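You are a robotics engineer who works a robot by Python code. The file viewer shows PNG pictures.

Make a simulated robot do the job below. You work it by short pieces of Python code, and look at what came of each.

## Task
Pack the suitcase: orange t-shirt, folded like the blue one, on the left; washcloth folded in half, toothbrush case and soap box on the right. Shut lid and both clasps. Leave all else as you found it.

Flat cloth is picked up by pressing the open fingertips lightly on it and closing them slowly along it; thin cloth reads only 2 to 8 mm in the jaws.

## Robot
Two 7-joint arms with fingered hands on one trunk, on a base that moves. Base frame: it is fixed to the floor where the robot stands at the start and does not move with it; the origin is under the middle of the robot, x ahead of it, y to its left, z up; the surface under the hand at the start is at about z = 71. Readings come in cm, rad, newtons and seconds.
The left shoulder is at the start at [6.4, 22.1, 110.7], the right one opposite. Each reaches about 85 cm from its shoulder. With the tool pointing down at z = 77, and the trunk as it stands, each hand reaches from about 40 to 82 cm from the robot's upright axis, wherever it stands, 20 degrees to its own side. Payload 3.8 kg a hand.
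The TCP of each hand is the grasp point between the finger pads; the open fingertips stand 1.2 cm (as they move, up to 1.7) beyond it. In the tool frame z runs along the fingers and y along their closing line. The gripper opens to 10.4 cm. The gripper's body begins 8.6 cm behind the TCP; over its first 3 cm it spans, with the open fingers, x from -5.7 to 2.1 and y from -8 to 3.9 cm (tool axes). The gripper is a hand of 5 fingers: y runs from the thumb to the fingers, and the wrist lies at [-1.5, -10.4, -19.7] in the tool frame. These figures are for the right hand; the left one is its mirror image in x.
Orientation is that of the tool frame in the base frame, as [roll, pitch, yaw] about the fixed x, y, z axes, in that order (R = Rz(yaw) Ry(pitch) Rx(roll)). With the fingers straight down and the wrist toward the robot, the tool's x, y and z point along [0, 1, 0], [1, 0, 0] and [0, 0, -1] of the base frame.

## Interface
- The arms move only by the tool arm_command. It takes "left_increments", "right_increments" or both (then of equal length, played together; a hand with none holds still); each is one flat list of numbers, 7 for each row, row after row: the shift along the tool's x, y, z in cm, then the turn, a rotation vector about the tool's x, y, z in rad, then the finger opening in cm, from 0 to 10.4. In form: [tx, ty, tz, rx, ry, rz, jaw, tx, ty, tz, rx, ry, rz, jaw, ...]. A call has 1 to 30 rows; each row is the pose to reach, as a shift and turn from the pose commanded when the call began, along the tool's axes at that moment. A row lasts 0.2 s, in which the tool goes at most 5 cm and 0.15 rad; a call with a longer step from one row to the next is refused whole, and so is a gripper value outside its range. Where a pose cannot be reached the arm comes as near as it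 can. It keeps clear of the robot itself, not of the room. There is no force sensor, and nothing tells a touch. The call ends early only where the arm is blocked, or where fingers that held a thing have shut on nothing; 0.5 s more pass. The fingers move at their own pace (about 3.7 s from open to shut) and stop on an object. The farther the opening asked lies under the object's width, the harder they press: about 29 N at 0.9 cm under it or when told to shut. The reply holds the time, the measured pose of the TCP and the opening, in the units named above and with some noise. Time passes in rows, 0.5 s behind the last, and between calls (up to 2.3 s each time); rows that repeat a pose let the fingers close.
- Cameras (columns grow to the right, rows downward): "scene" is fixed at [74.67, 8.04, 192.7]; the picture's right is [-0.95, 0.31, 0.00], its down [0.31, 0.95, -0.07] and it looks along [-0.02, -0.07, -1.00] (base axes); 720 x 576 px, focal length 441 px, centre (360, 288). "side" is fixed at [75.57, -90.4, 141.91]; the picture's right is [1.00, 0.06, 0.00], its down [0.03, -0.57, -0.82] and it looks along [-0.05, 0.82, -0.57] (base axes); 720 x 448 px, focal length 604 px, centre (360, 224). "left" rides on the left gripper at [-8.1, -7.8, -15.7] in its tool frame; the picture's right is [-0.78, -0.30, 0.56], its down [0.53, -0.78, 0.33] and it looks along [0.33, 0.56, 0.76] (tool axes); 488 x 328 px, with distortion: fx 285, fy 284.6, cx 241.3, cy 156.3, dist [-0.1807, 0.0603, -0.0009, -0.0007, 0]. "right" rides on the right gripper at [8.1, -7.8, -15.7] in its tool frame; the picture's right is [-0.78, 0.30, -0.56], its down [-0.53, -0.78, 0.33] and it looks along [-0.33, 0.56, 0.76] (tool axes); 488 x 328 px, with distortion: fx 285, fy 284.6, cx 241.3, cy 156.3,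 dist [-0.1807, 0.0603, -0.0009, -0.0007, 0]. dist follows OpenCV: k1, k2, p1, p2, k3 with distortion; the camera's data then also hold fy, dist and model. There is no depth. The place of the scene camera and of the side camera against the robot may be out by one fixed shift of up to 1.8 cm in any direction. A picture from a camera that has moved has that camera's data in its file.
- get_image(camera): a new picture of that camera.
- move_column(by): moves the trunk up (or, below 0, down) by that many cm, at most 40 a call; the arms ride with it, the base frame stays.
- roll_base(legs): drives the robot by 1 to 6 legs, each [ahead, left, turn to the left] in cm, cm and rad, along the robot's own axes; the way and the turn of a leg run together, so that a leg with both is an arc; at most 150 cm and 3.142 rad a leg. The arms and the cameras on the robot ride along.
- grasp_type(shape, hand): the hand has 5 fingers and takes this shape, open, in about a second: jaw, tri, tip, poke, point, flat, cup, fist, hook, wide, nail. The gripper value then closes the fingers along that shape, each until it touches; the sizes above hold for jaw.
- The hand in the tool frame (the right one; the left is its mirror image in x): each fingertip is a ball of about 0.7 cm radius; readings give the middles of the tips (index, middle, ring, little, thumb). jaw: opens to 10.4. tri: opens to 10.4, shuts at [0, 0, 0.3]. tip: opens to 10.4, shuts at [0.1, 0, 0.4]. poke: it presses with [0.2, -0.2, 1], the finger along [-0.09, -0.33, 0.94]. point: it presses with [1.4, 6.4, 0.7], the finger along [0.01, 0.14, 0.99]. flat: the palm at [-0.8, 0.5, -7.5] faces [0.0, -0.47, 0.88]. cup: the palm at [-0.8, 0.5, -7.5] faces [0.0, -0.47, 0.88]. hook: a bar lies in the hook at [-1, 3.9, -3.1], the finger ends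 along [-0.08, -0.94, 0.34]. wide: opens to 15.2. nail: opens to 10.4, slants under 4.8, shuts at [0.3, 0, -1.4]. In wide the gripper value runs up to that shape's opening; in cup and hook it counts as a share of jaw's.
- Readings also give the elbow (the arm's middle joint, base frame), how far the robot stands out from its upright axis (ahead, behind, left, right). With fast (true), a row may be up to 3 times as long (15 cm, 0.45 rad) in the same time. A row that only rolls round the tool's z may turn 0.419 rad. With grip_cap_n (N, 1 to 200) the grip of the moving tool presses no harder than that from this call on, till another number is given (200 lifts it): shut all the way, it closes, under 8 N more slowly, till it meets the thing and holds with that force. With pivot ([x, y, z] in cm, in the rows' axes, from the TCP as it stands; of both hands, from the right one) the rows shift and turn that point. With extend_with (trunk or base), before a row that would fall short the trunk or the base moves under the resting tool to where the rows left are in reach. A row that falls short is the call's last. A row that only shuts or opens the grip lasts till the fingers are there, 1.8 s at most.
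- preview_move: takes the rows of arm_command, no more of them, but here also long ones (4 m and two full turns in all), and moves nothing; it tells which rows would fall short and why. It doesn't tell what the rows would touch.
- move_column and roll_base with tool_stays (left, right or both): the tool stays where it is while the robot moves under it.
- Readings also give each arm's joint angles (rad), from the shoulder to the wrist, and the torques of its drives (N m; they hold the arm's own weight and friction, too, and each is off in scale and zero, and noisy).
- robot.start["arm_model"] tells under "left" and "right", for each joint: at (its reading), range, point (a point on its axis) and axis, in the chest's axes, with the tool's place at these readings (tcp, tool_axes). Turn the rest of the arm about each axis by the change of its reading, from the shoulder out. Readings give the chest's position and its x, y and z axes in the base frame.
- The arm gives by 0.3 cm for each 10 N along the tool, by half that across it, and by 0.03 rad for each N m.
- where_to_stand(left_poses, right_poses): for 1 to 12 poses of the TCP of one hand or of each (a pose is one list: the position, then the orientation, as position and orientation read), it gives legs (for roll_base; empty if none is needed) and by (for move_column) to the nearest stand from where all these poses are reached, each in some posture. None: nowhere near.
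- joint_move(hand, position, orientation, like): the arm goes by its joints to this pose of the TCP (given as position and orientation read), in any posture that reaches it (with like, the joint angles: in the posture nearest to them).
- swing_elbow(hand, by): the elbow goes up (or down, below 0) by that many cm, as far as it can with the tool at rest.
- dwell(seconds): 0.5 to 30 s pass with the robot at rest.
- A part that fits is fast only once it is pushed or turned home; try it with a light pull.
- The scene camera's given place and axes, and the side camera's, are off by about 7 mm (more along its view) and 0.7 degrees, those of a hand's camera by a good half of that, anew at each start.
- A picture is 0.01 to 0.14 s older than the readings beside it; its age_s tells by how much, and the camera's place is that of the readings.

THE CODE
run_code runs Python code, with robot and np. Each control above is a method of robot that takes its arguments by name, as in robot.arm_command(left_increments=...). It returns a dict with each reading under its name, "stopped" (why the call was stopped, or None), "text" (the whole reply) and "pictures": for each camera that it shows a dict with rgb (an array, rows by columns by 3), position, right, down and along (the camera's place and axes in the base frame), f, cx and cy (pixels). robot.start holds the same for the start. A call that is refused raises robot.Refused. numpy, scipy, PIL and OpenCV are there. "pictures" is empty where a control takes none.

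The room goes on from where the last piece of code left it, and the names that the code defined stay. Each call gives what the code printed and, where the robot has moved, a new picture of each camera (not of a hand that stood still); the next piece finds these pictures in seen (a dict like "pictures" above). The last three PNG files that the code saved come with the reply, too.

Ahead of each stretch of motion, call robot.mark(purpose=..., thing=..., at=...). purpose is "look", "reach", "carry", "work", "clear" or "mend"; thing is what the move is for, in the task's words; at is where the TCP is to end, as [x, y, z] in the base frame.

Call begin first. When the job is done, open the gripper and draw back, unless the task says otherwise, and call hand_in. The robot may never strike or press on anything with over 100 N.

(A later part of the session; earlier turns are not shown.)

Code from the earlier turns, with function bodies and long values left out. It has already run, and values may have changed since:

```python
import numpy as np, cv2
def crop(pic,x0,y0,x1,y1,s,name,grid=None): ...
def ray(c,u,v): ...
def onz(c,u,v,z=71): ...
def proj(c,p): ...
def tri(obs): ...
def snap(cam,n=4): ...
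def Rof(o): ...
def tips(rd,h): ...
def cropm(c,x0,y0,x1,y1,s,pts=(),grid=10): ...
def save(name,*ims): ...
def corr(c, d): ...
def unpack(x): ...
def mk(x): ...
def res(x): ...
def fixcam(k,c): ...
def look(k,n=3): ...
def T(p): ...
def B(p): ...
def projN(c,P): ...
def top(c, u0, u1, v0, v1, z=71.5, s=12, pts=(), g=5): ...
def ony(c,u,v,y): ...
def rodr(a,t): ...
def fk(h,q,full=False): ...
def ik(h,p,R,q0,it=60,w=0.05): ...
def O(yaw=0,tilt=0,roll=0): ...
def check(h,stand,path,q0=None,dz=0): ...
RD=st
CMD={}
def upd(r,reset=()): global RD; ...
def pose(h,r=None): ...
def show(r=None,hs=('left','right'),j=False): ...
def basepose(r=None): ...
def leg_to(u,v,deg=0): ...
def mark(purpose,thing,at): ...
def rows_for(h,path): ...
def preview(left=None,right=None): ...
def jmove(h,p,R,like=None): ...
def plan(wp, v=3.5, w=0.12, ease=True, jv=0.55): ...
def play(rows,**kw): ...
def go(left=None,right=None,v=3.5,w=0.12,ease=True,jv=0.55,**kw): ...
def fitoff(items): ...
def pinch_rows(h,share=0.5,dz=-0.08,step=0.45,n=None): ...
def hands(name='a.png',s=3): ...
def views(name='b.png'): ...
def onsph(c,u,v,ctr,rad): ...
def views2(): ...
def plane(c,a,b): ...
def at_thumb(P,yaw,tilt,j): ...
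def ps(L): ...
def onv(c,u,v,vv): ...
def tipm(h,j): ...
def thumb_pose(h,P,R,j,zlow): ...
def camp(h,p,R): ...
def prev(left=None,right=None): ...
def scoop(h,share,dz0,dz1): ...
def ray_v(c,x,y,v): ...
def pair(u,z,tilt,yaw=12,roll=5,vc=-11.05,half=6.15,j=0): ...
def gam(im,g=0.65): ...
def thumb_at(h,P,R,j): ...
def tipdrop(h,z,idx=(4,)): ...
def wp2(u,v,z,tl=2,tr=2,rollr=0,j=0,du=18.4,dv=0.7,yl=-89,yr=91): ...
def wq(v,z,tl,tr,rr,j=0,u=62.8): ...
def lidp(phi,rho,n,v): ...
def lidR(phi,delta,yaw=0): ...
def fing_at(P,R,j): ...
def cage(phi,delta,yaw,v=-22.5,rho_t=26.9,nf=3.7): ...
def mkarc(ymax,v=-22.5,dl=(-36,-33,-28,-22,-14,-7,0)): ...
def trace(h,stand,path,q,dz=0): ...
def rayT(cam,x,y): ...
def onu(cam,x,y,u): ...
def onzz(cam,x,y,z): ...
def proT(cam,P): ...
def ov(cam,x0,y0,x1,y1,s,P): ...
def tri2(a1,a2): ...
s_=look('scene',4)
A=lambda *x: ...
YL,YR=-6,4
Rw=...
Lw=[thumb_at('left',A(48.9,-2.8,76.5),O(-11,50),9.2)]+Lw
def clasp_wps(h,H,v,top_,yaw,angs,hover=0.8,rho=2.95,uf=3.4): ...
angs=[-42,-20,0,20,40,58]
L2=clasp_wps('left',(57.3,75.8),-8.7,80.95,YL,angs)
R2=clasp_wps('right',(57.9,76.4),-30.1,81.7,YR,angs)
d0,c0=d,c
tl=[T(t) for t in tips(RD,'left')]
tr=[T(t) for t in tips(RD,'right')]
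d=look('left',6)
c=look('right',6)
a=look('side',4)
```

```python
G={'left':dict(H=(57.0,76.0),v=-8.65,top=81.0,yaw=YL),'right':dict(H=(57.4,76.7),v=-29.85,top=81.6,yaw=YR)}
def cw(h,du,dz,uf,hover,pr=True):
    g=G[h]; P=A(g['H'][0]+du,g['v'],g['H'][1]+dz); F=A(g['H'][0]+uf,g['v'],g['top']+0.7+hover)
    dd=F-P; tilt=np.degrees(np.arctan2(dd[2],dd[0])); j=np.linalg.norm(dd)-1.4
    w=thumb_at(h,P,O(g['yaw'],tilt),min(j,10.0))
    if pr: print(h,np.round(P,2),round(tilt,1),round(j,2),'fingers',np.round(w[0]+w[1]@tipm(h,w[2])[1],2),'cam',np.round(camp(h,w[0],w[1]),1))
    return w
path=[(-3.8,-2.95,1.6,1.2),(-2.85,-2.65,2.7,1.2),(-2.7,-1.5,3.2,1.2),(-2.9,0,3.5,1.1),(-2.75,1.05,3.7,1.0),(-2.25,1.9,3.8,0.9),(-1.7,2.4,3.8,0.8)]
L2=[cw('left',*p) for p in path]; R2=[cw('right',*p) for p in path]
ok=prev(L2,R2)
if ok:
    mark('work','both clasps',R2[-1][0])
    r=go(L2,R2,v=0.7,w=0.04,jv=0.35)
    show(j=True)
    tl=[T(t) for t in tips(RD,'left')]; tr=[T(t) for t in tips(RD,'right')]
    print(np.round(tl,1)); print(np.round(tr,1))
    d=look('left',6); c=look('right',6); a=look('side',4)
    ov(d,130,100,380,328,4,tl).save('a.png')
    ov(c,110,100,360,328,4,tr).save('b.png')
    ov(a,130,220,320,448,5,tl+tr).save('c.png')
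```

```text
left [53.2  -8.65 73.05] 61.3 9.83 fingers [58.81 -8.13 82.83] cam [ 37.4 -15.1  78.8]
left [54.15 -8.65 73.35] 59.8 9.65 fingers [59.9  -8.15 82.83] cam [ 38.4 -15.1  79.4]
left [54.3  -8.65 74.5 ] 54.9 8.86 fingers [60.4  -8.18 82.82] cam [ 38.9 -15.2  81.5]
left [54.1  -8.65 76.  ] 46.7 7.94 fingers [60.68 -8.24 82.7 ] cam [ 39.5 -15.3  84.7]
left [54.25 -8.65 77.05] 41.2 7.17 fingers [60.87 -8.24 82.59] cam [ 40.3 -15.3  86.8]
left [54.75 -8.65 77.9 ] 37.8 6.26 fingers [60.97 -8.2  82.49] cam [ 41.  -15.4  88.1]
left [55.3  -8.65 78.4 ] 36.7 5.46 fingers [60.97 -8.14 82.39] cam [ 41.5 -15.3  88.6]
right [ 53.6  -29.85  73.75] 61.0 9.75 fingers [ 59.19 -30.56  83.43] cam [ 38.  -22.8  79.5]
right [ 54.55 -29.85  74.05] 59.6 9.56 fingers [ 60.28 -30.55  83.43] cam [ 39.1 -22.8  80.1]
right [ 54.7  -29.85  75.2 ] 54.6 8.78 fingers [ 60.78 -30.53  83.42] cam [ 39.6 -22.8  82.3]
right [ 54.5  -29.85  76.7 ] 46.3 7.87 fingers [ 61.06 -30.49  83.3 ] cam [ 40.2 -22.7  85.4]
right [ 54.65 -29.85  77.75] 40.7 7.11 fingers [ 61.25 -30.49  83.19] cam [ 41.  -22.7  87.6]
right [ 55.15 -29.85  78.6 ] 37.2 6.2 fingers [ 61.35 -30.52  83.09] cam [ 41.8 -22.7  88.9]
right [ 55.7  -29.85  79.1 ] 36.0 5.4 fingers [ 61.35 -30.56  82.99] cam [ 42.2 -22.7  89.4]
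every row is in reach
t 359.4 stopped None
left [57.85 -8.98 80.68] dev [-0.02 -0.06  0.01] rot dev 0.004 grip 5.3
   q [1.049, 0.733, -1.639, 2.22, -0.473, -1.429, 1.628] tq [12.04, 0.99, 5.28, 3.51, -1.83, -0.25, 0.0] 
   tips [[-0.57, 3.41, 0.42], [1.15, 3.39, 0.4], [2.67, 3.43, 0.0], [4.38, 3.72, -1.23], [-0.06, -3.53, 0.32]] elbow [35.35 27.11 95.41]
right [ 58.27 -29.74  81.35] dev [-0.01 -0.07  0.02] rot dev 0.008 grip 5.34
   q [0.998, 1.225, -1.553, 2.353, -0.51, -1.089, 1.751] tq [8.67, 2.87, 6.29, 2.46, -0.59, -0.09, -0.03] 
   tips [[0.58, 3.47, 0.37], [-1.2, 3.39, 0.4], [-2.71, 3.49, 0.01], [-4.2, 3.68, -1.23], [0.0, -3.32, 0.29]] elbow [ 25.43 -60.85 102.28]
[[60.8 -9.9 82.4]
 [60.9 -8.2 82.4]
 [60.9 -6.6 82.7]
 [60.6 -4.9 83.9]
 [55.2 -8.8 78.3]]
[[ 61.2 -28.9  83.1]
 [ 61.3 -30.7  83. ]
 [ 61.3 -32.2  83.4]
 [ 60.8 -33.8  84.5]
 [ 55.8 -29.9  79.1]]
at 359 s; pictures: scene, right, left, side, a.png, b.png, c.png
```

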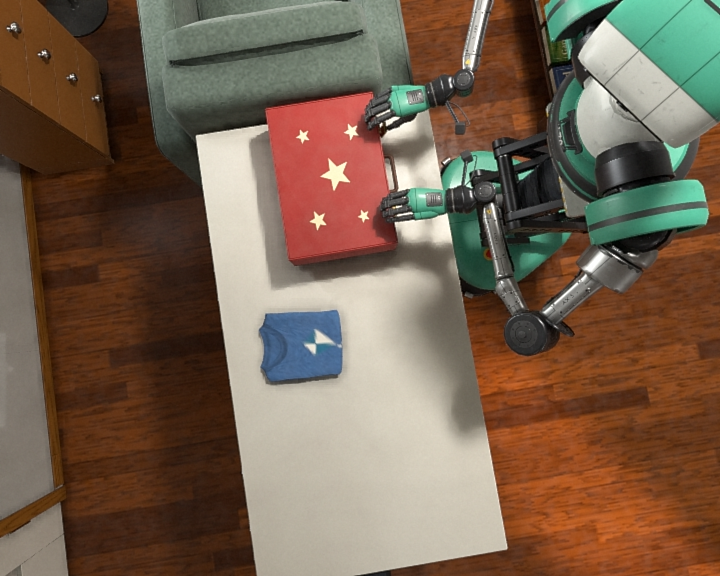

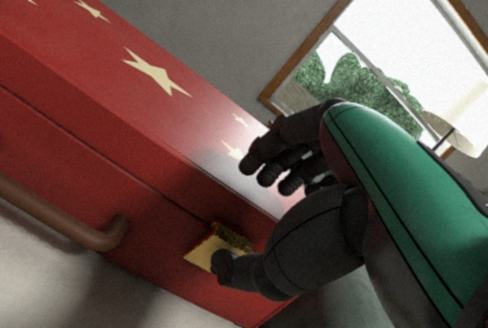

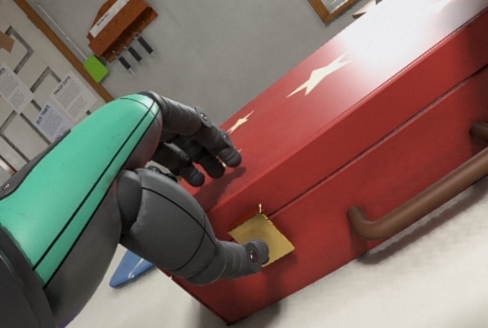

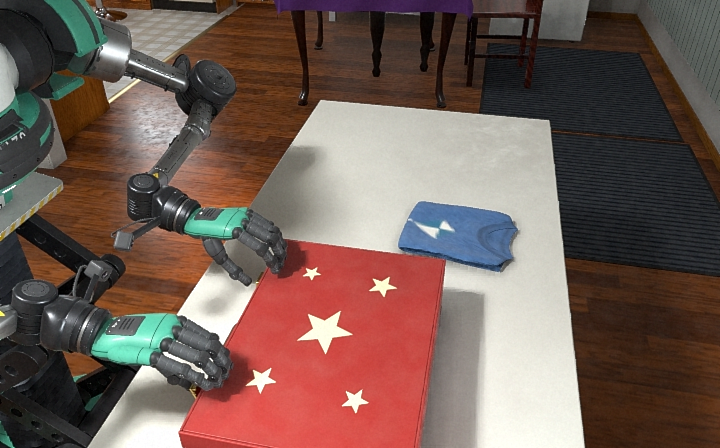

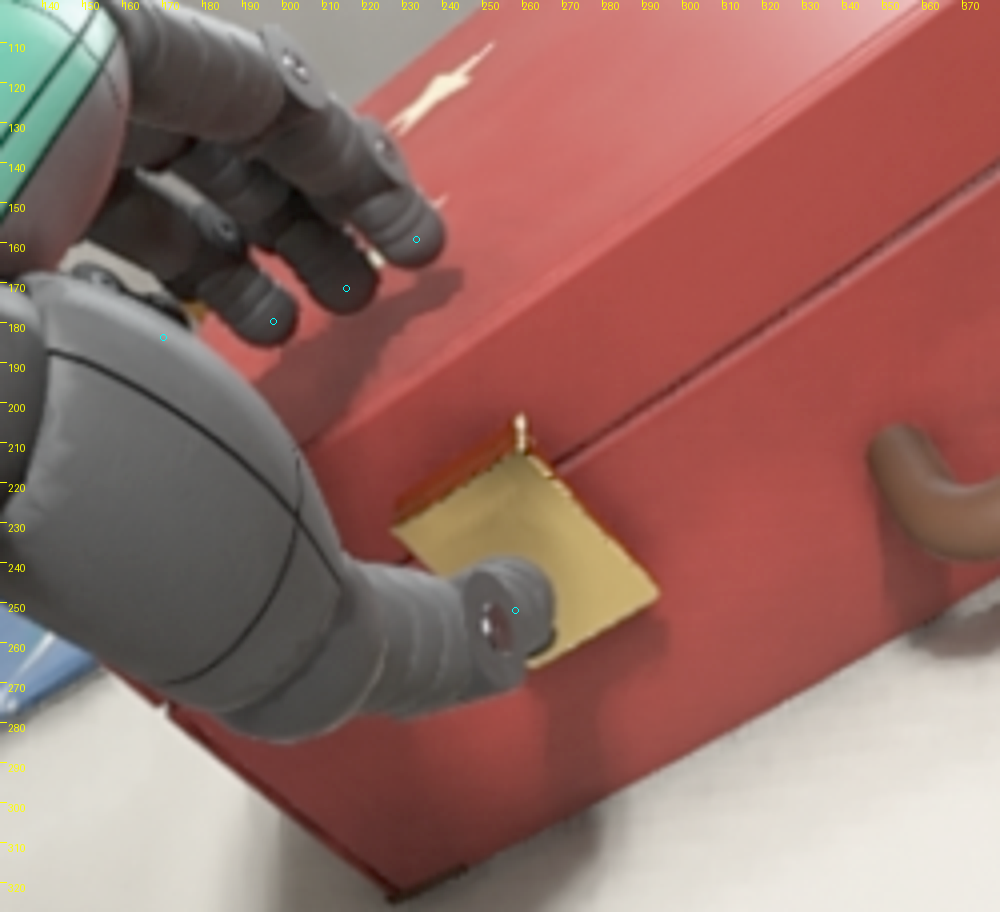

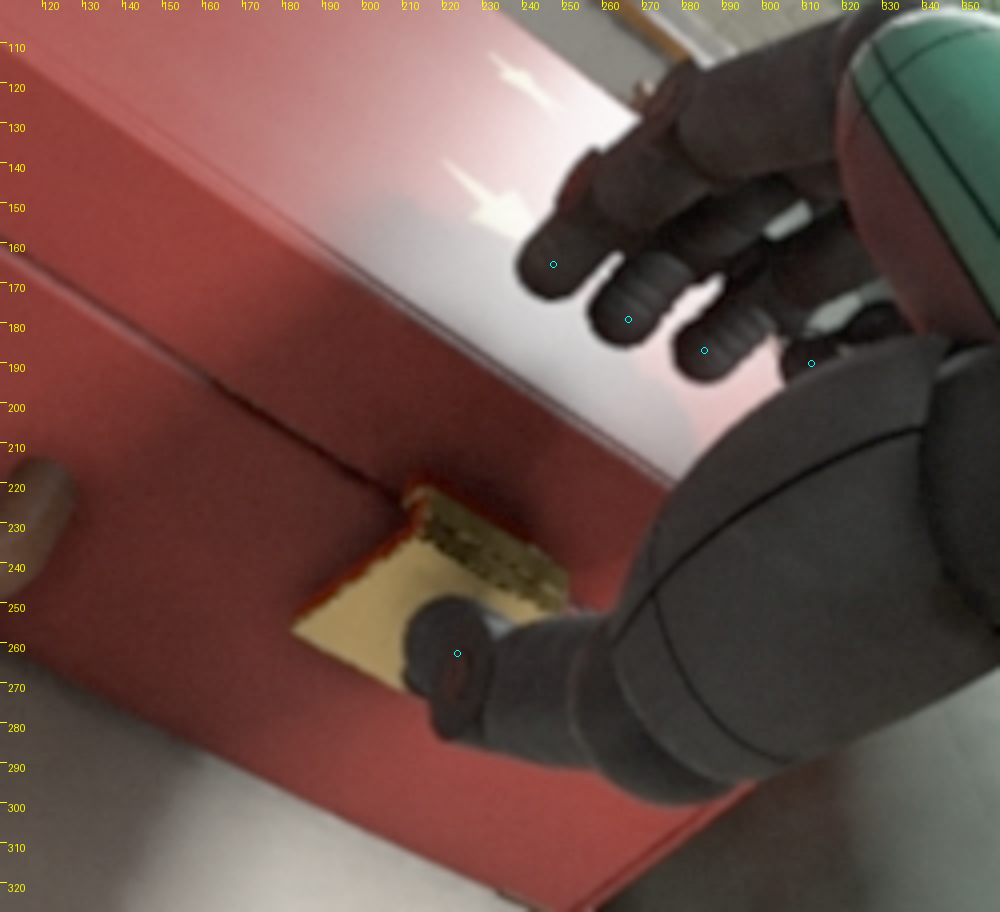

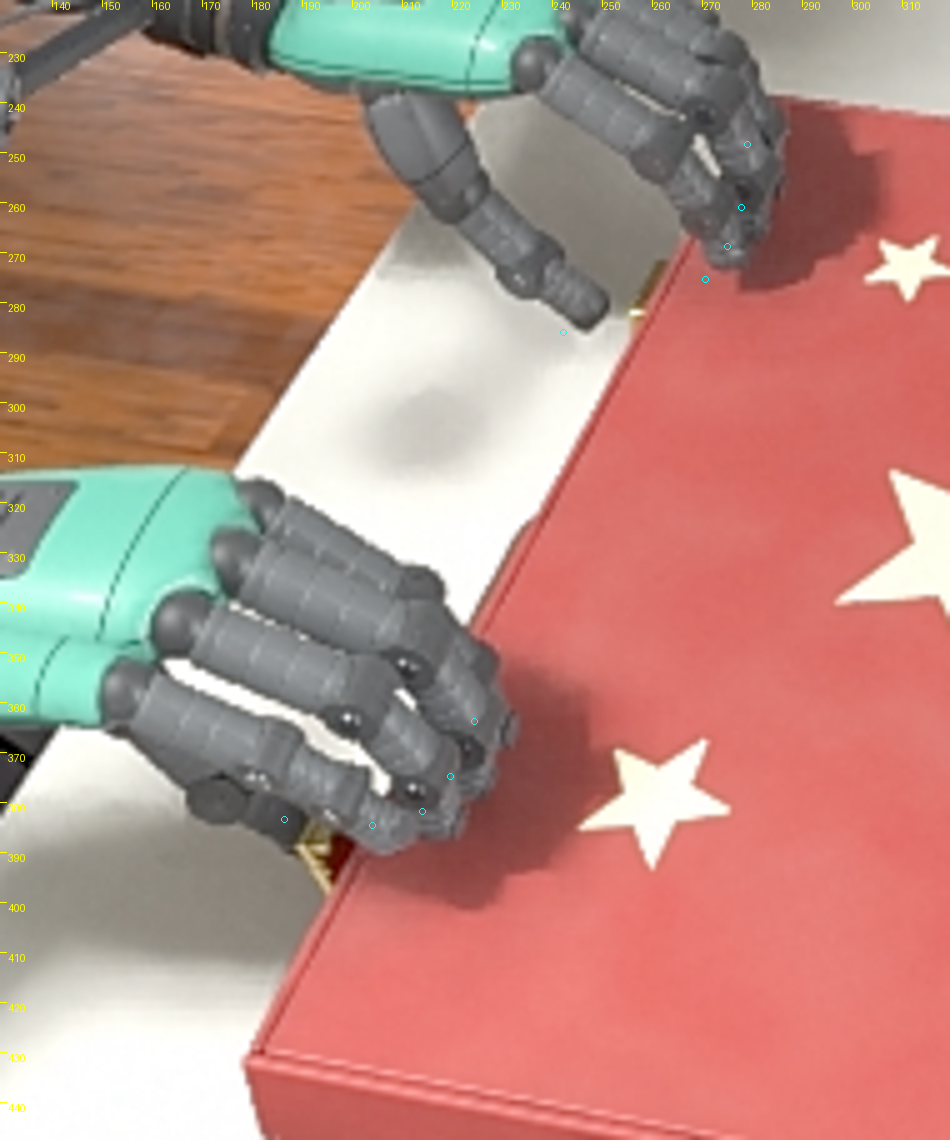

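```python
def onvv(cam,x,y,v):
    o,e=rayT(cam,x,y); return o+e*(v-o[1])/e[1]
for v in (-9.95,-10.05,-10.15):
    print('L',[np.round(onvv(d,*p,v),2).tolist() for p in [(259.5,212.5),(294.5,248),(259.5,203.5)]])
print('L far',np.round(onvv(d,227.5,231,-7.25),2))
for v in (-28.35,-28.45,-28.55):
    print('R',[np.round(onvv(c,*p,v),2).tolist() for p in [(214.5,234),(182.5,257),(215.5,221.5)]])
print('L bottom',np.round(onzz(d,228,324.5,70.65),2),np.round(onzz(d,350,260.5,70.65),2))
print('R bottom',np.round(onzz(c,160,291,71.4),2),np.round(onzz(c,245,326,71.4),2))
print('R top',np.round(onzz(c,200,171,81.6),2),np.round(onzz(c,275,221,81.6),2))
s2=look('scene',4)
save('a.png',top(s_,52,92,-42,4,z=81.2,s=16,g=2),top(s2,52,92,-42,4,z=81.2,s=16,g=2))
```

```text
L [[56.95, -9.95, 79.64], [57.32, -9.95, 75.52], [58.17, -9.95, 79.56]]
L [[56.67, -10.05, 79.8], [57.03, -10.05, 75.75], [57.87, -10.05, 79.71]]
L [[56.39, -10.15, 79.95], [56.74, -10.15, 75.97], [57.57, -10.15, 79.87]]
L far [57.26 -7.25 79.62]
R [[56.03, -28.35, 80.4], [57.3, -28.35, 76.73], [57.21, -28.35, 80.4]]
R [[56.27, -28.45, 80.24], [57.56, -28.45, 76.51], [57.46, -28.45, 80.24]]
R [[56.5, -28.55, 80.08], [57.81, -28.55, 76.28], [57.72, -28.55, 80.09]]
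L bottom [58.53  0.31 70.65] [ 58.44 -12.26  70.65]
R bottom [ 58.65 -29.41  71.4 ] [ 59.11 -37.9   71.4 ]
R top [ 59.39 -26.15  81.6 ] [ 59.28 -32.41  81.6 ]
at 359 s; pictures: a.png
```

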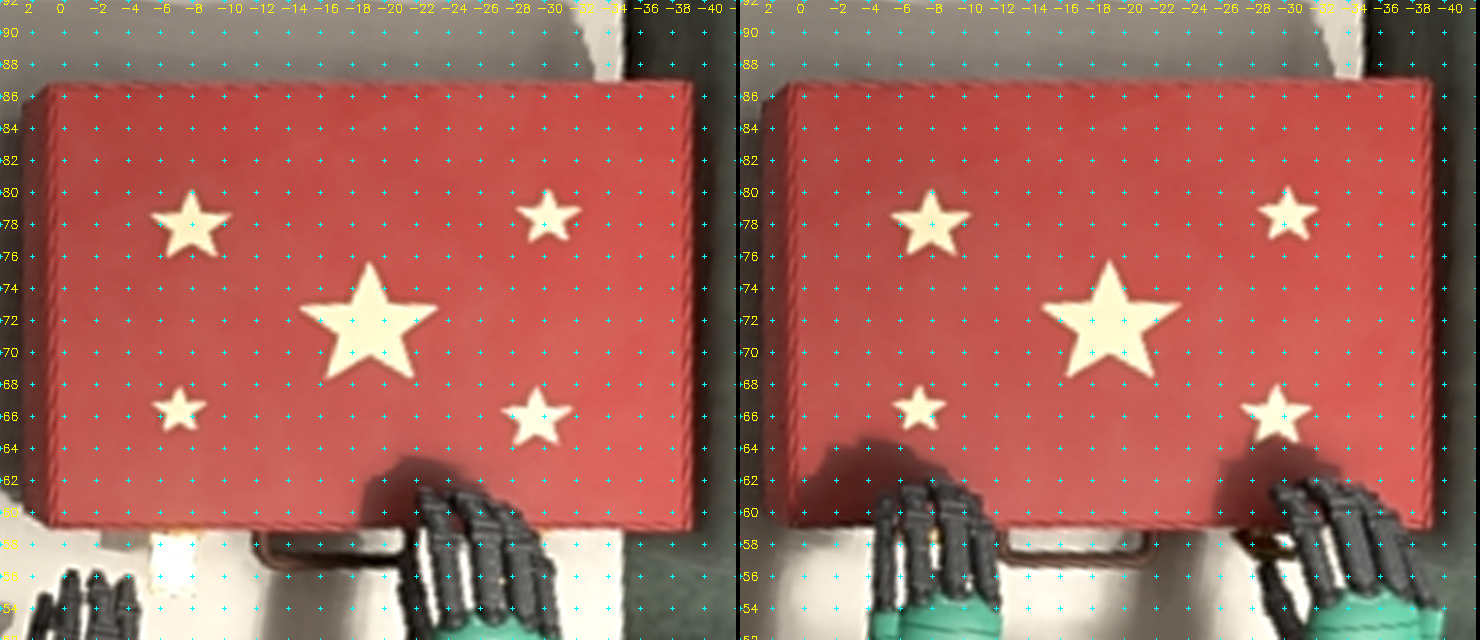

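```python
L3=[cw('left',-1.55,2.45,3.8,-0.2),cw('left',-1.0,2.6,3.8,-0.25),cw('left',-0.6,2.7,3.8,-0.25)]
R3=[cw('right',-1.6,2.45,3.85,-0.2),cw('right',-1.0,2.6,3.85,-0.25),cw('right',-0.5,2.7,3.85,-0.25)]
if prev(L3,R3):
    mark('work','both clasps',R3[-1][0])
    r=go(L3,R3,v=0.3,w=0.03,jv=0.3,grip_cap_n=20)
    show(j=True)
    tl=[T(t) for t in tips(RD,'left')]; tr=[T(t) for t in tips(RD,'right')]
    print(np.round(tl,1)); print(np.round(tr,1))
    d=look('left',6); c=look('right',6); a=look('side',4)
    ov(d,130,100,380,328,4,tl).save('a.png')
    ov(c,110,100,360,328,4,tr).save('b.png')
    ov(a,130,220,320,448,5,tl+tr).save('c.png')
```

```text
left [55.45 -8.65 78.45] 29.7 4.76 fingers [60.95 -8.12 81.38] cam [ 42.7 -15.4  90. ]
left [56.   -8.65 78.6 ] 30.7 4.18 fingers [60.96 -8.07 81.33] cam [ 42.8 -15.4  89.8]
left [56.4  -8.65 78.7 ] 32.0 3.79 fingers [60.96 -8.02 81.33] cam [ 42.7 -15.4  89.5]
right [ 55.8  -29.85  79.15] 28.4 4.8 fingers [ 61.38 -30.56  81.98] cam [ 43.5 -22.6  91. ]
right [ 56.4  -29.85  79.3 ] 29.6 4.18 fingers [ 61.38 -30.6   81.93] cam [ 43.6 -22.6  90.7]
right [ 56.9  -29.85  79.4 ] 31.3 3.69 fingers [ 61.39 -30.64  81.93] cam [ 43.6 -22.7  90.3]
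every row is in reach
t 362.1 stopped None
left [58.37 -8.9  80.48] dev [-0.07 -0.04  0.17] rot dev 0.005 grip 3.98
   q [1.084, 0.733, -1.609, 2.217, -0.34, -1.414, 1.597] tq [10.12, 0.56, 4.62, 3.0, -0.78, -0.23, -0.07] 
   tips [[-0.67, 2.72, 0.4], [1.08, 2.85, 0.37], [2.68, 2.25, -0.01], [4.28, 2.47, -1.23], [-0.15, -2.27, 0.14]] elbow [35.96 27.11 95.99]
right [ 58.73 -29.68  81.32] dev [-0.2   0.03  0.36] rot dev 0.009 grip 3.78
   q [1.079, 1.222, -1.562, 2.353, -0.339, -1.07, 1.681] tq [6.91, 3.89, 5.23, -0.33, -0.13, -0.07, -0.05] 
   tips [[0.6, 2.57, 0.45], [-1.1, 2.85, 0.42], [-2.8, 2.38, -0.07], [-4.29, 2.79, -1.16], [0.08, -2.22, 0.21]] elbow [ 26.21 -60.82 102.89]
[[60.8 -9.8 81.6]
 [61.1 -8.1 81.7]
 [60.5 -6.4 81.7]
 [60.2 -4.8 82.8]
 [56.5 -8.9 79.1]]
[[ 61.1 -28.9  82.3]
 [ 61.4 -30.6  82.5]
 [ 60.9 -32.3  82.6]
 [ 60.8 -33.8  83.8]
 [ 57.  -29.7  80. ]]
at 362 s; pictures: scene, right, left, side, a.png, b.png, c.png
```

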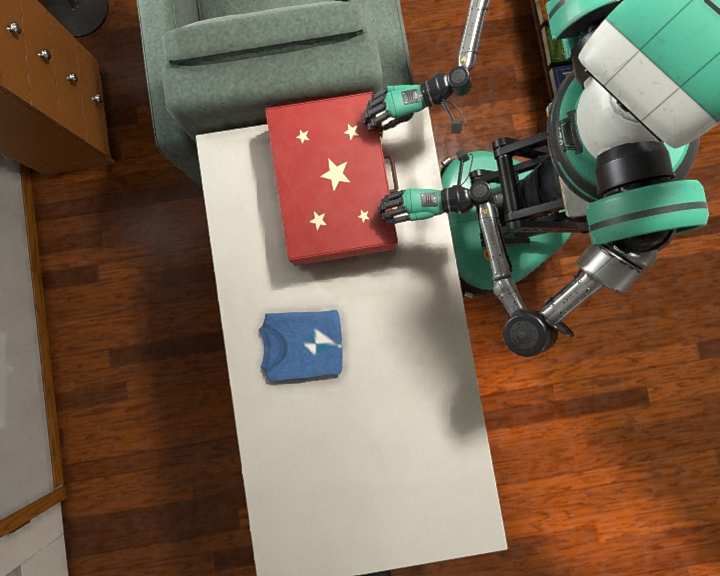

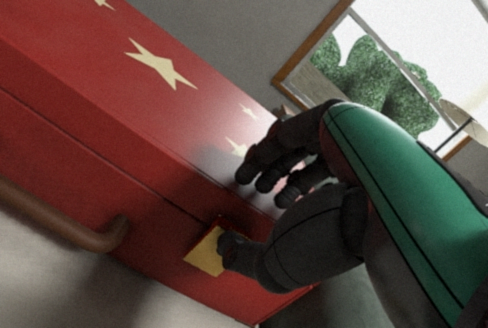

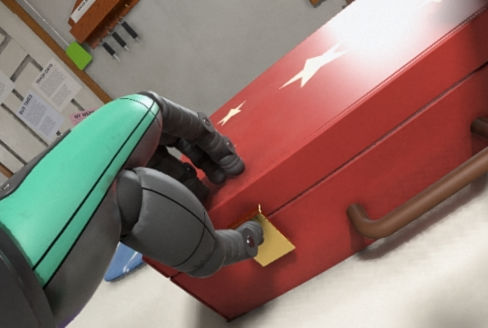

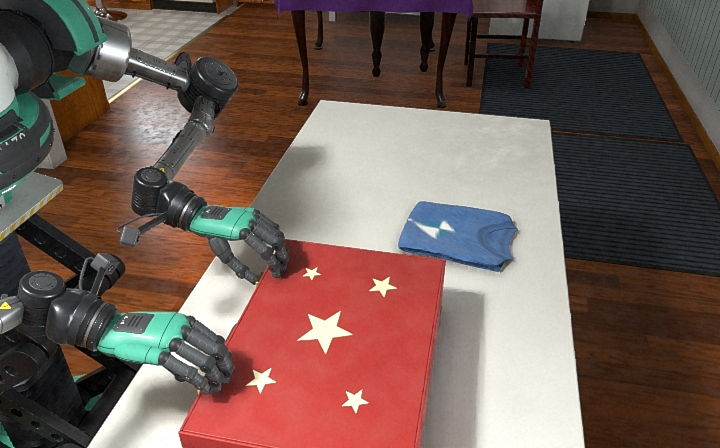

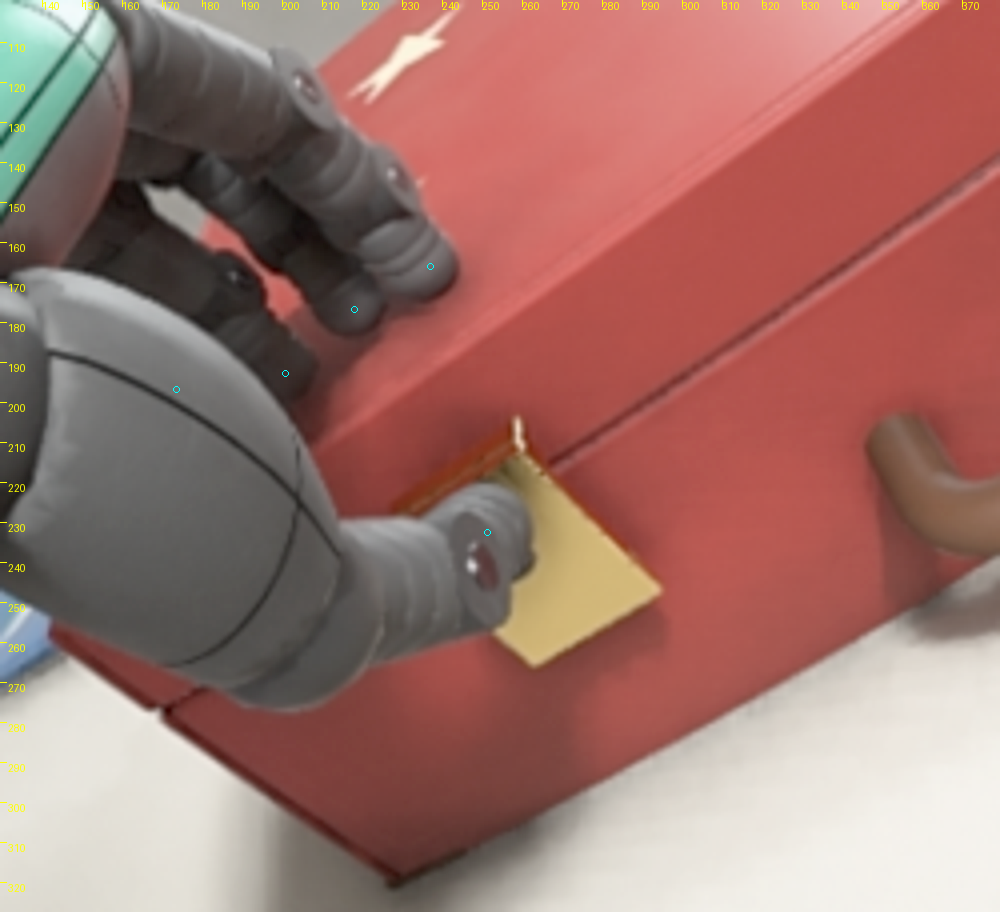

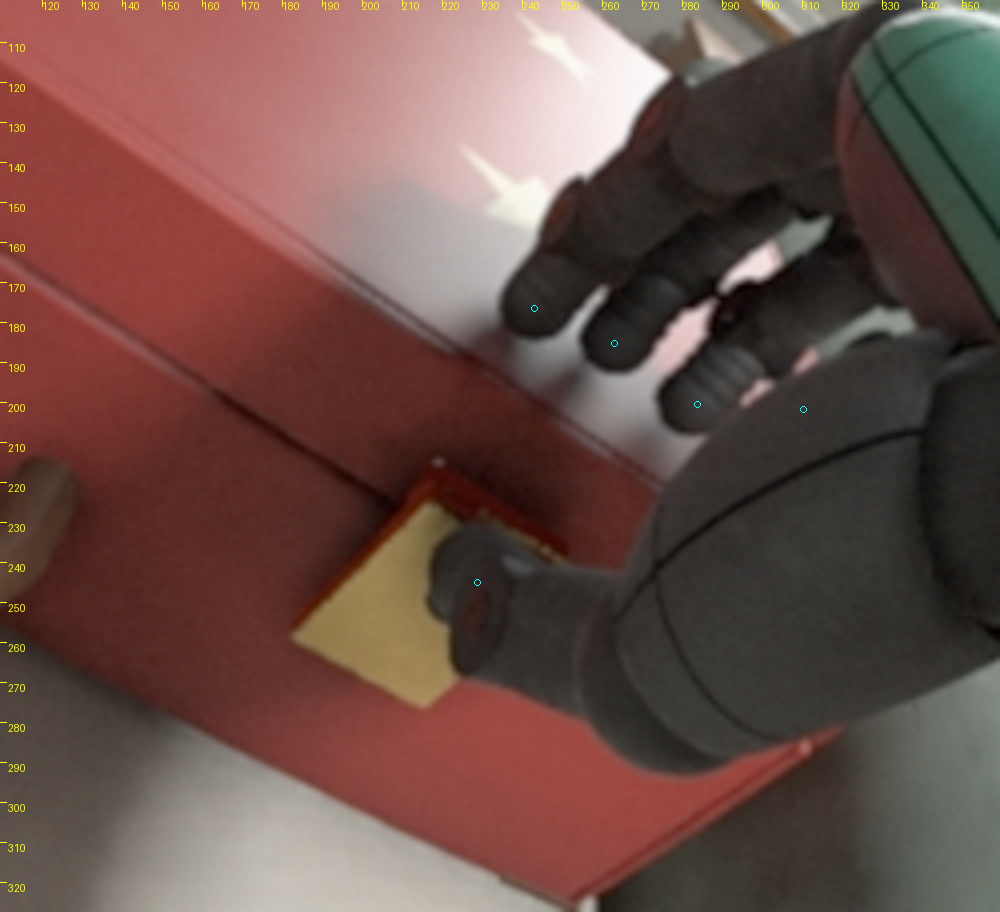

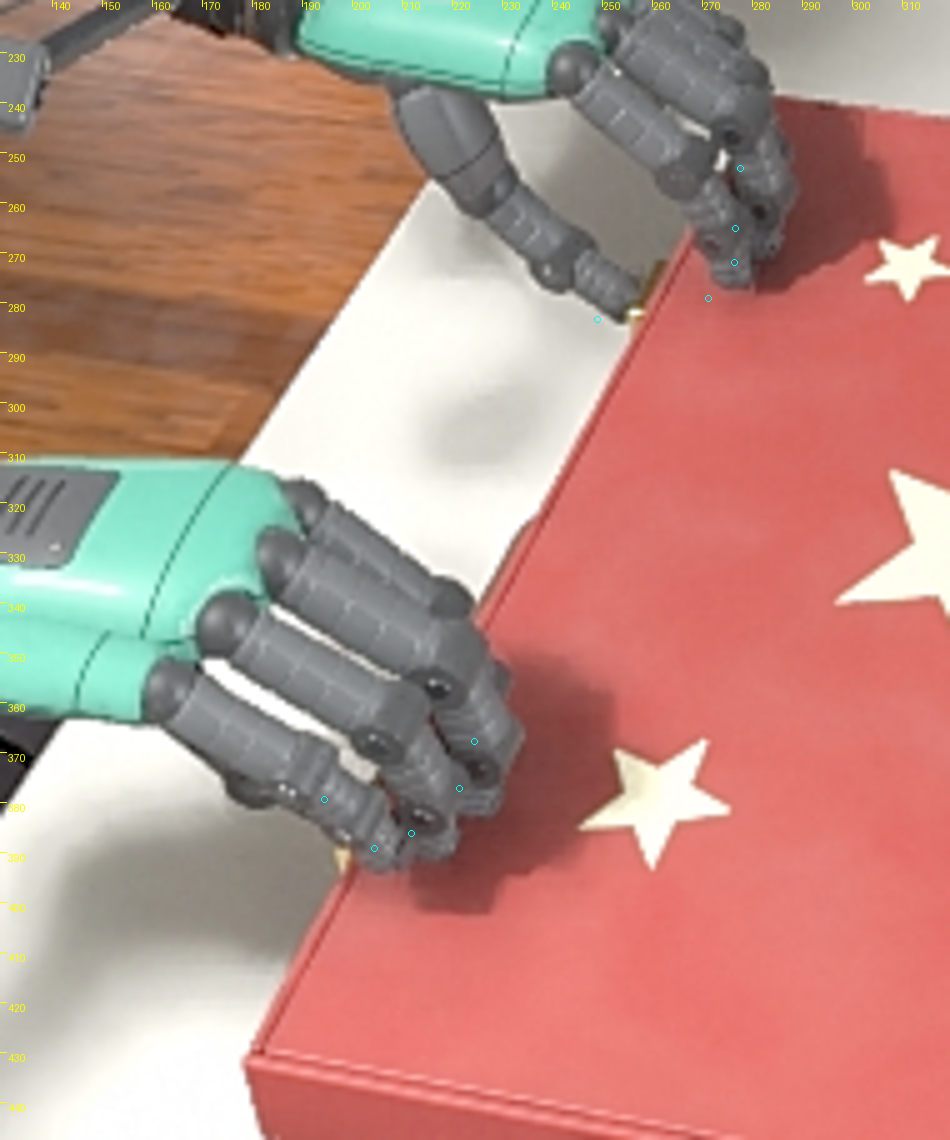

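```python
for v in (-9.85,-9.95,-10.05):
    print('L',[np.round(onvv(d,*p,v),2).tolist() for p in [(259.3,213),(295,247),(258.5,204)]], np.round(onvv(d,263,266,v+2.8),2))
for v in (-28.35,-28.45,-28.55):
    print('R',[np.round(onvv(c,*p,v),2).tolist() for p in [(216.7,224.5),(182.5,258),(219,215)]], np.round(onvv(c,215.5,276.5,v-2.8),2))
for u in (57.0,57.2,57.4):
    print('L plane',[np.round(onu(d,*p,u),2).tolist() for p in [(259.3,213),(295,247),(263,266)]])
for u in (57.5,57.7,57.9):
    print('R plane',[np.round(onu(c,*p,u),2).tolist() for p in [(216.7,224.5),(182.5,258),(215.5,276.5)]])
print('L corner edge',[np.round(onu(d,*p,58.5),2).tolist() for p in [(141.5,258),(170,278),(228,319)]])
print('R corner edge',[np.round(onu(c,*p,59.0),2).tolist() for p in [(310.5,286.5),(255,323.5)]])
ov(d,235,190,305,260,14,[]).save('a.png'); ov(c,175,200,245,270,14,[]).save('b.png')
```

```text
L [[57.33, -9.85, 79.5], [57.61, -9.85, 75.25], [58.41, -9.85, 79.44]] [57.53 -7.05 75.32]
L [[57.07, -9.95, 79.67], [57.35, -9.95, 75.49], [58.13, -9.95, 79.61]] [57.35 -7.15 75.49]
L [[56.81, -10.05, 79.84], [57.08, -10.05, 75.74], [57.85, -10.05, 79.78]] [57.18 -7.25 75.65]
R [[57.28, -28.35, 80.57], [57.4, -28.35, 76.73], [58.05, -28.35, 80.69]] [ 57.56 -31.15  76.48]
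R [[57.51, -28.45, 80.39], [57.63, -28.45, 76.49], [58.3, -28.45, 80.52]] [ 57.72 -31.25  76.32]
R [[57.75, -28.55, 80.22], [57.87, -28.55, 76.25], [58.55, -28.55, 80.35]] [ 57.88 -31.35  76.15]
L plane [[57.0, -9.98, 79.72], [57.0, -10.08, 75.81], [57.0, -7.35, 75.81]]
L plane [[57.2, -9.9, 79.59], [57.2, -10.01, 75.63], [57.2, -7.24, 75.63]]
L plane [[57.4, -9.82, 79.46], [57.4, -9.93, 75.44], [57.4, -7.12, 75.44]]
R plane [[57.5, -28.44, 80.4], [57.5, -28.39, 76.62], [57.5, -31.11, 76.55]]
R plane [[57.7, -28.53, 80.26], [57.7, -28.48, 76.42], [57.7, -31.24, 76.34]]
R plane [[57.9, -28.62, 80.11], [57.9, -28.56, 76.21], [57.9, -31.36, 76.13]]
L corner edge [[58.5, 0.18, 81.07], [58.5, 0.08, 78.13], [58.5, 0.12, 70.87]]
R corner edge [[59.0, -38.67, 78.64], [59.0, -38.56, 71.92]]
at 362 s; pictures: a.png, b.png
```

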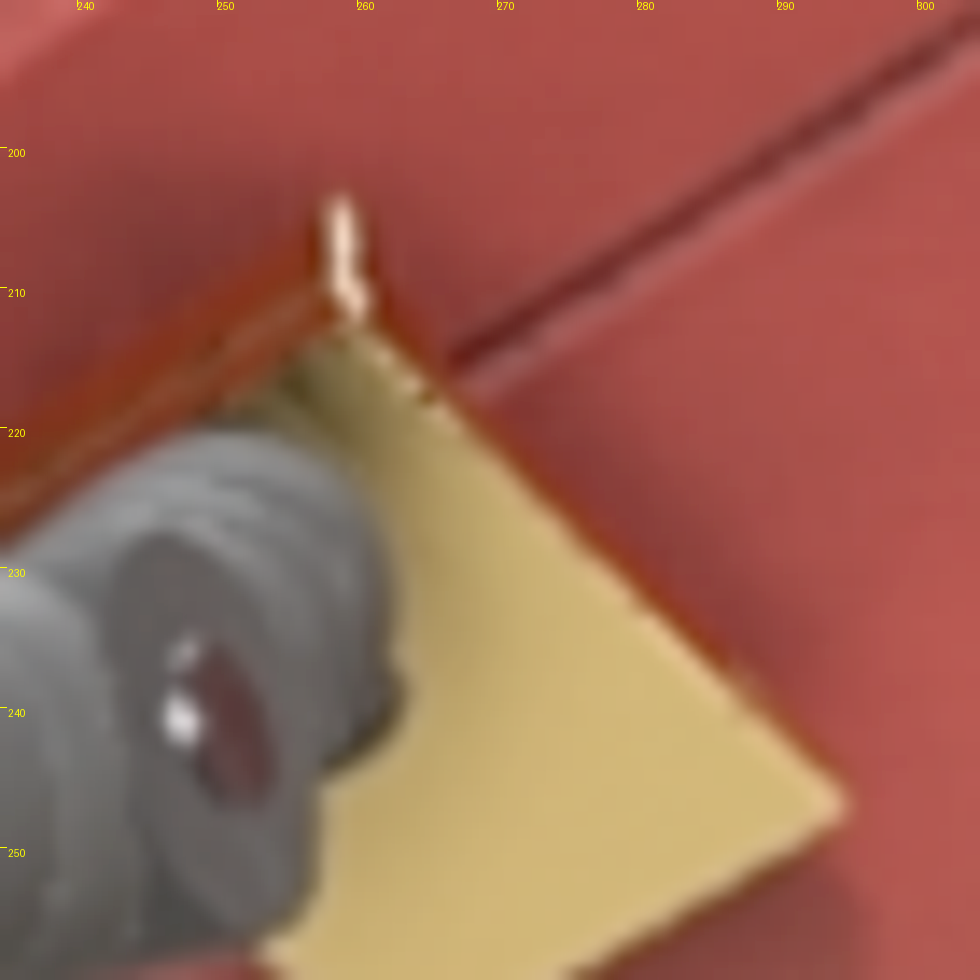

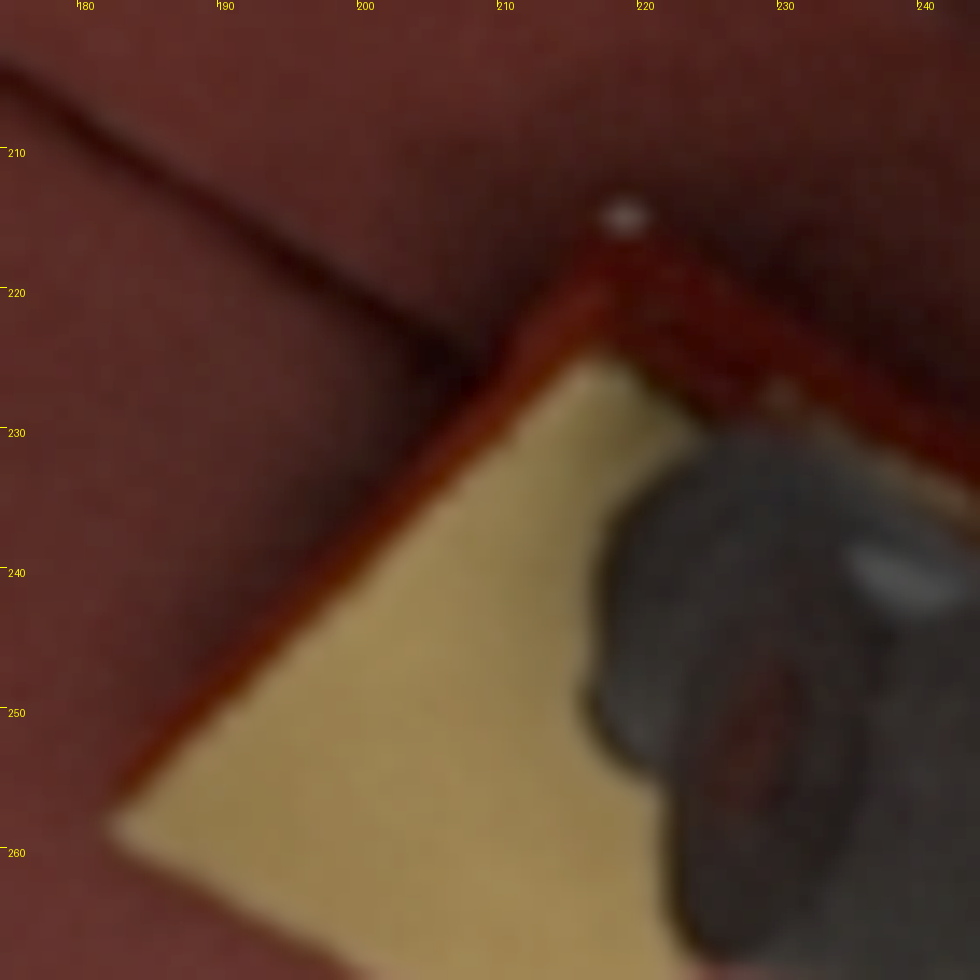

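```python
def outw(h,sg):
    g=G[h]; p,R,j=CMD[h]
    return [(p+A(-0.9,0,0.9),R,4.2),(p+A(-3.5,sg*0.3,2.4),O(g['yaw'],33),5.8),(p+A(-7.5,sg*1.8,5.0),O(g['yaw'],36),8.2),(p+A(-10.5,sg*3.5,7.5),O(g['yaw'],38),10.0)]
L4=outw('left',1); R4=outw('right',-1)
print([np.round(w[0],1) for w in (L4[-1],R4[-1])])
if prev(L4,R4):
    mark('clear','suitcase',R4[-1][0])
    r=go(L4,R4,v=1.5,w=0.06)
    show(j=True)
    d=look('left',6); c=look('right',6); a=look('side',4); s3=look('scene',4)
    ov(d,170,110,488,328,4,[]).save('a.png')
    ov(c,0,110,318,328,4,[]).save('b.png')
    ov(a,130,220,320,448,5,[]).save('c.png')
```

```text
[array([47.9, -5.4, 87.8]), array([ 48.4, -33.2,  88.5])]
left hand would fall short: row 4 (row 4: joint 4 at its end (1 is at the shoulder); short by 4.4 cm and 0.035 rad; the last pose is in reach with the trunk moved by 5.0 cm; with extend_with the robot looks for a place from which the rows are in reach)
right hand would fall short: row 3, 4 (row 3: joint 4 at its end (1 is at the shoulder); short by 4.4 cm and 0.052 rad; the last pose is in reach with the trunk moved by 10.0 cm; with extend_with the robot looks for a place from which the rows are in reach)
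at 362 s; pictures: scene, side
```

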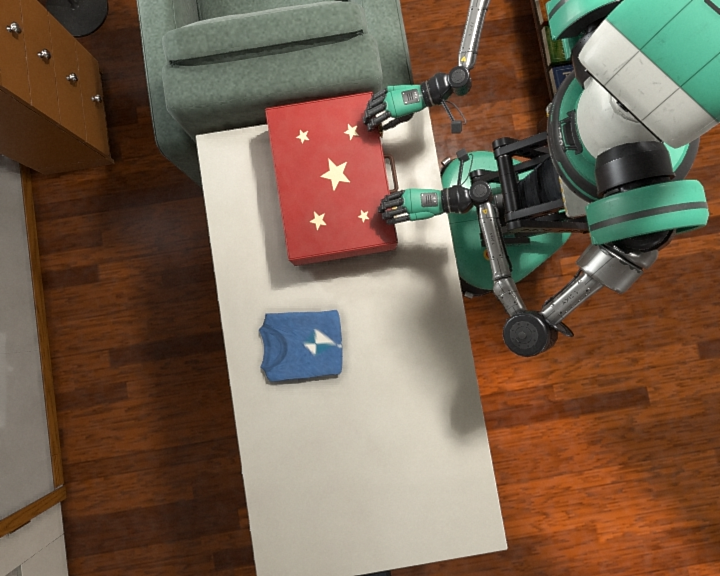

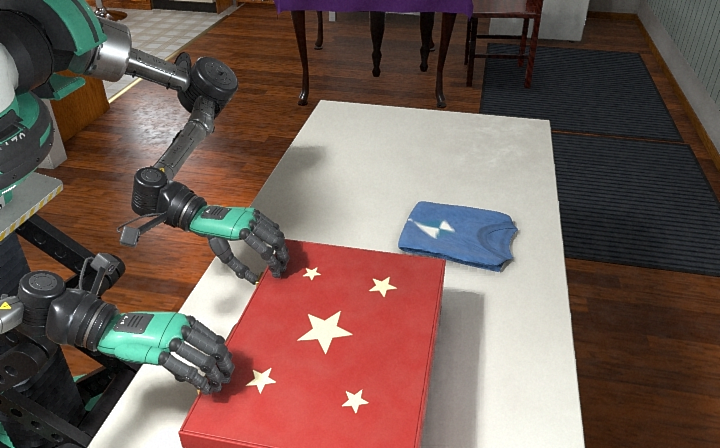

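```python
def outw(h,sg,back,up,side,tl_):
    g=G[h]; p,R,j=CMD[h]
    return [(p+A(-0.9,0,0.9),R,4.2),(p+A(-2.4,sg*0.1*side,2.4),O(g['yaw'],32+0.25*(tl_-32)),5.8),(p+A(-0.8*back,sg*0.5*side,0.58*up),O(g['yaw'],32+0.7*(tl_-32)),8.2),(p+A(-back,sg*side,up),O(g['yaw'],tl_),10.0)]
for args in [(5,11,5,50),(4,11,6,52),(4,10,8,55),(3,11,8,55),(6,8,10,58)]:
    print(args,prev(outw('left',1,*args),outw('right',-1,*args)))
```

```text
left hand would fall short: row 4 (row 4: joint 4 at its end (1 is at the shoulder); short by 2.7 cm and 0.052 rad; the last pose is in reach with the trunk moved by 5.0 cm; with extend_with the robot looks for a place from which the rows are in reach)
right hand would fall short: row 3, 4 (row 3: joint 4 at its end (1 is at the shoulder); short by 1.9 cm and 0.052 rad; the last pose is in reach with the trunk moved by 5.0 cm; with extend_with the robot looks for a place from which the rows are in reach)
(5, 11, 5, 50) False
left hand would fall short: row 4 (row 4: joint 4 at its end (1 is at the shoulder); short by 1.9 cm and 0.035 rad; the last pose is in reach with the trunk moved by 5.0 cm; with extend_with the robot looks for a place from which the rows are in reach)
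right hand would fall short: row 4 (row 4: joint 4 at its end (1 is at the shoulder); short by 5.7 cm and 0.105 rad; the last pose is in reach with the trunk moved by 5.0 cm; with extend_with the robot looks for a place from which the rows are in reach)
(4, 11, 6, 52) False
left hand would fall short: row 4 (row 4: joint 4 at its end (1 is at the shoulder); short by 1.0 cm and 0.017 rad; the last pose is in reach with the trunk moved by 5.0 cm; with extend_with the robot looks for a place from which the rows are in reach)
right hand would fall short: row 4 (row 4: joint 4 at its end (1 is at the shoulder); short by 2.0 cm and 0.035 rad; the last pose is in reach with the trunk moved by 5.0 cm; with extend_with the robot looks for a place from which the rows are in reach)
(4, 10, 8, 55) False
left hand would fall short: row 4 (row 4: joint 4 at its end (1 is at the shoulder); short by 1.1 cm and 0.017 rad; the last pose is in reach with the trunk moved by 5.0 cm; with extend_with the robot looks for a place from which the rows are in reach)
right hand would fall short: row 4 (row 4: joint 4 at its end (1 is at the shoulder); short by 2.1 cm and 0.035 rad; the last pose is in reach with the trunk moved by 5.0 cm; with extend_with the robot looks for a place from which the rows are in reach)
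(3, 11, 8, 55) False
every row is in reach
(6, 8, 10, 58) True
at 362 s; pictures: scene, side
```

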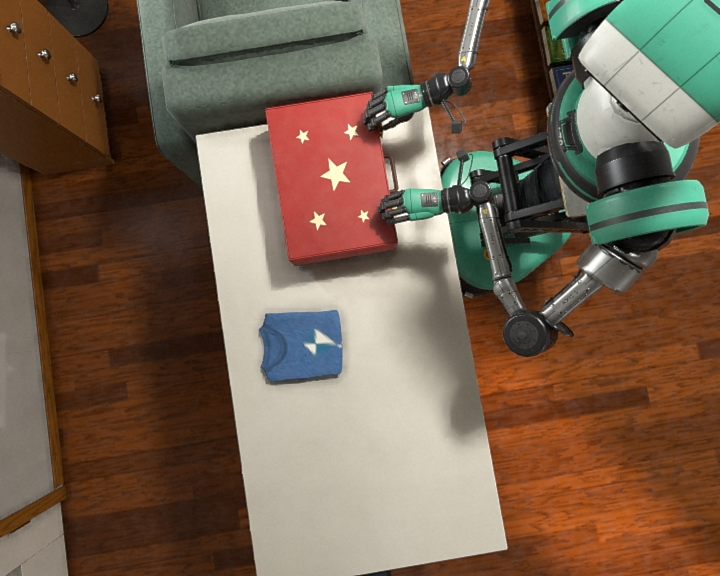

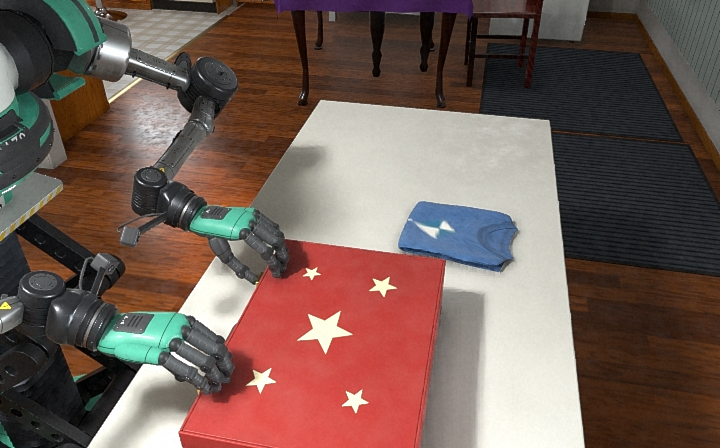

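```python
L4=outw('left',1,6,8,10,58); R4=outw('right',-1,6,8,10,58)
for w in L4: print(np.round(w[0]+w[1]@tipm('left',w[2])[4],1),np.round(w[0]+w[1]@tipm('left',w[2])[1],1))
mark('clear','suitcase',R4[-1][0])
r=go(L4,R4,v=1.6,w=0.07)
show(j=True)
d=look('left',6); c=look('right',6); a=look('side',4); s3=look('scene',4)
save('a.png',gam(cropm(d,0,0,488,328,2)),gam(cropm(c,0,0,488,328,2)))
ov(a,130,220,320,448,5,[]).save('b.png')
save('c.png',top(s3,48,92,-44,6,z=80,s=20,g=4))
```

```text
[55.3 -8.6 79.5] [60.2 -8.  82.3]
[53.4 -7.6 80.3] [59.2 -7.1 84.6]
[50.8 -3.6 81.1] [57.1 -3.1 88.4]
[49.7  1.4 83.3] [55.9  1.9 92.9]
t 365.4 stopped None
left [52.41  1.1  88.34] dev [-0.03 -0.03  0.03] rot dev 0.003 grip 9.83
   q [1.021, 1.182, -1.84, 2.505, -1.087, -1.443, 1.857] tq [7.59, 2.32, 4.29, 4.18, -1.72, -0.56, -0.02] 
   tips [[-0.62, 5.53, 0.41], [1.09, 5.66, 0.45], [2.78, 5.8, -0.05], [4.19, 5.25, -1.66], [0.06, -5.72, 0.17]] elbow [ 27.29  35.86 101.09]
right [ 52.94 -39.74  88.93] dev [ 0.02 -0.04 -0.03] rot dev 0.006 grip 9.55
   q [0.869, 1.688, -1.641, 2.468, -1.25, -1.138, 2.313] tq [3.98, 5.91, 4.7, 1.78, -0.46, -0.71, 0.03] 
   tips [[0.74, 5.7, 0.32], [-1.13, 5.65, 0.37], [-2.78, 5.77, 0.11], [-4.33, 5.62, -1.83], [0.04, -5.81, 0.13]] elbow [ 15.71 -63.53 111.21]
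at 365 s; pictures: scene, right, left, side, a.png, b.png, c.png
```

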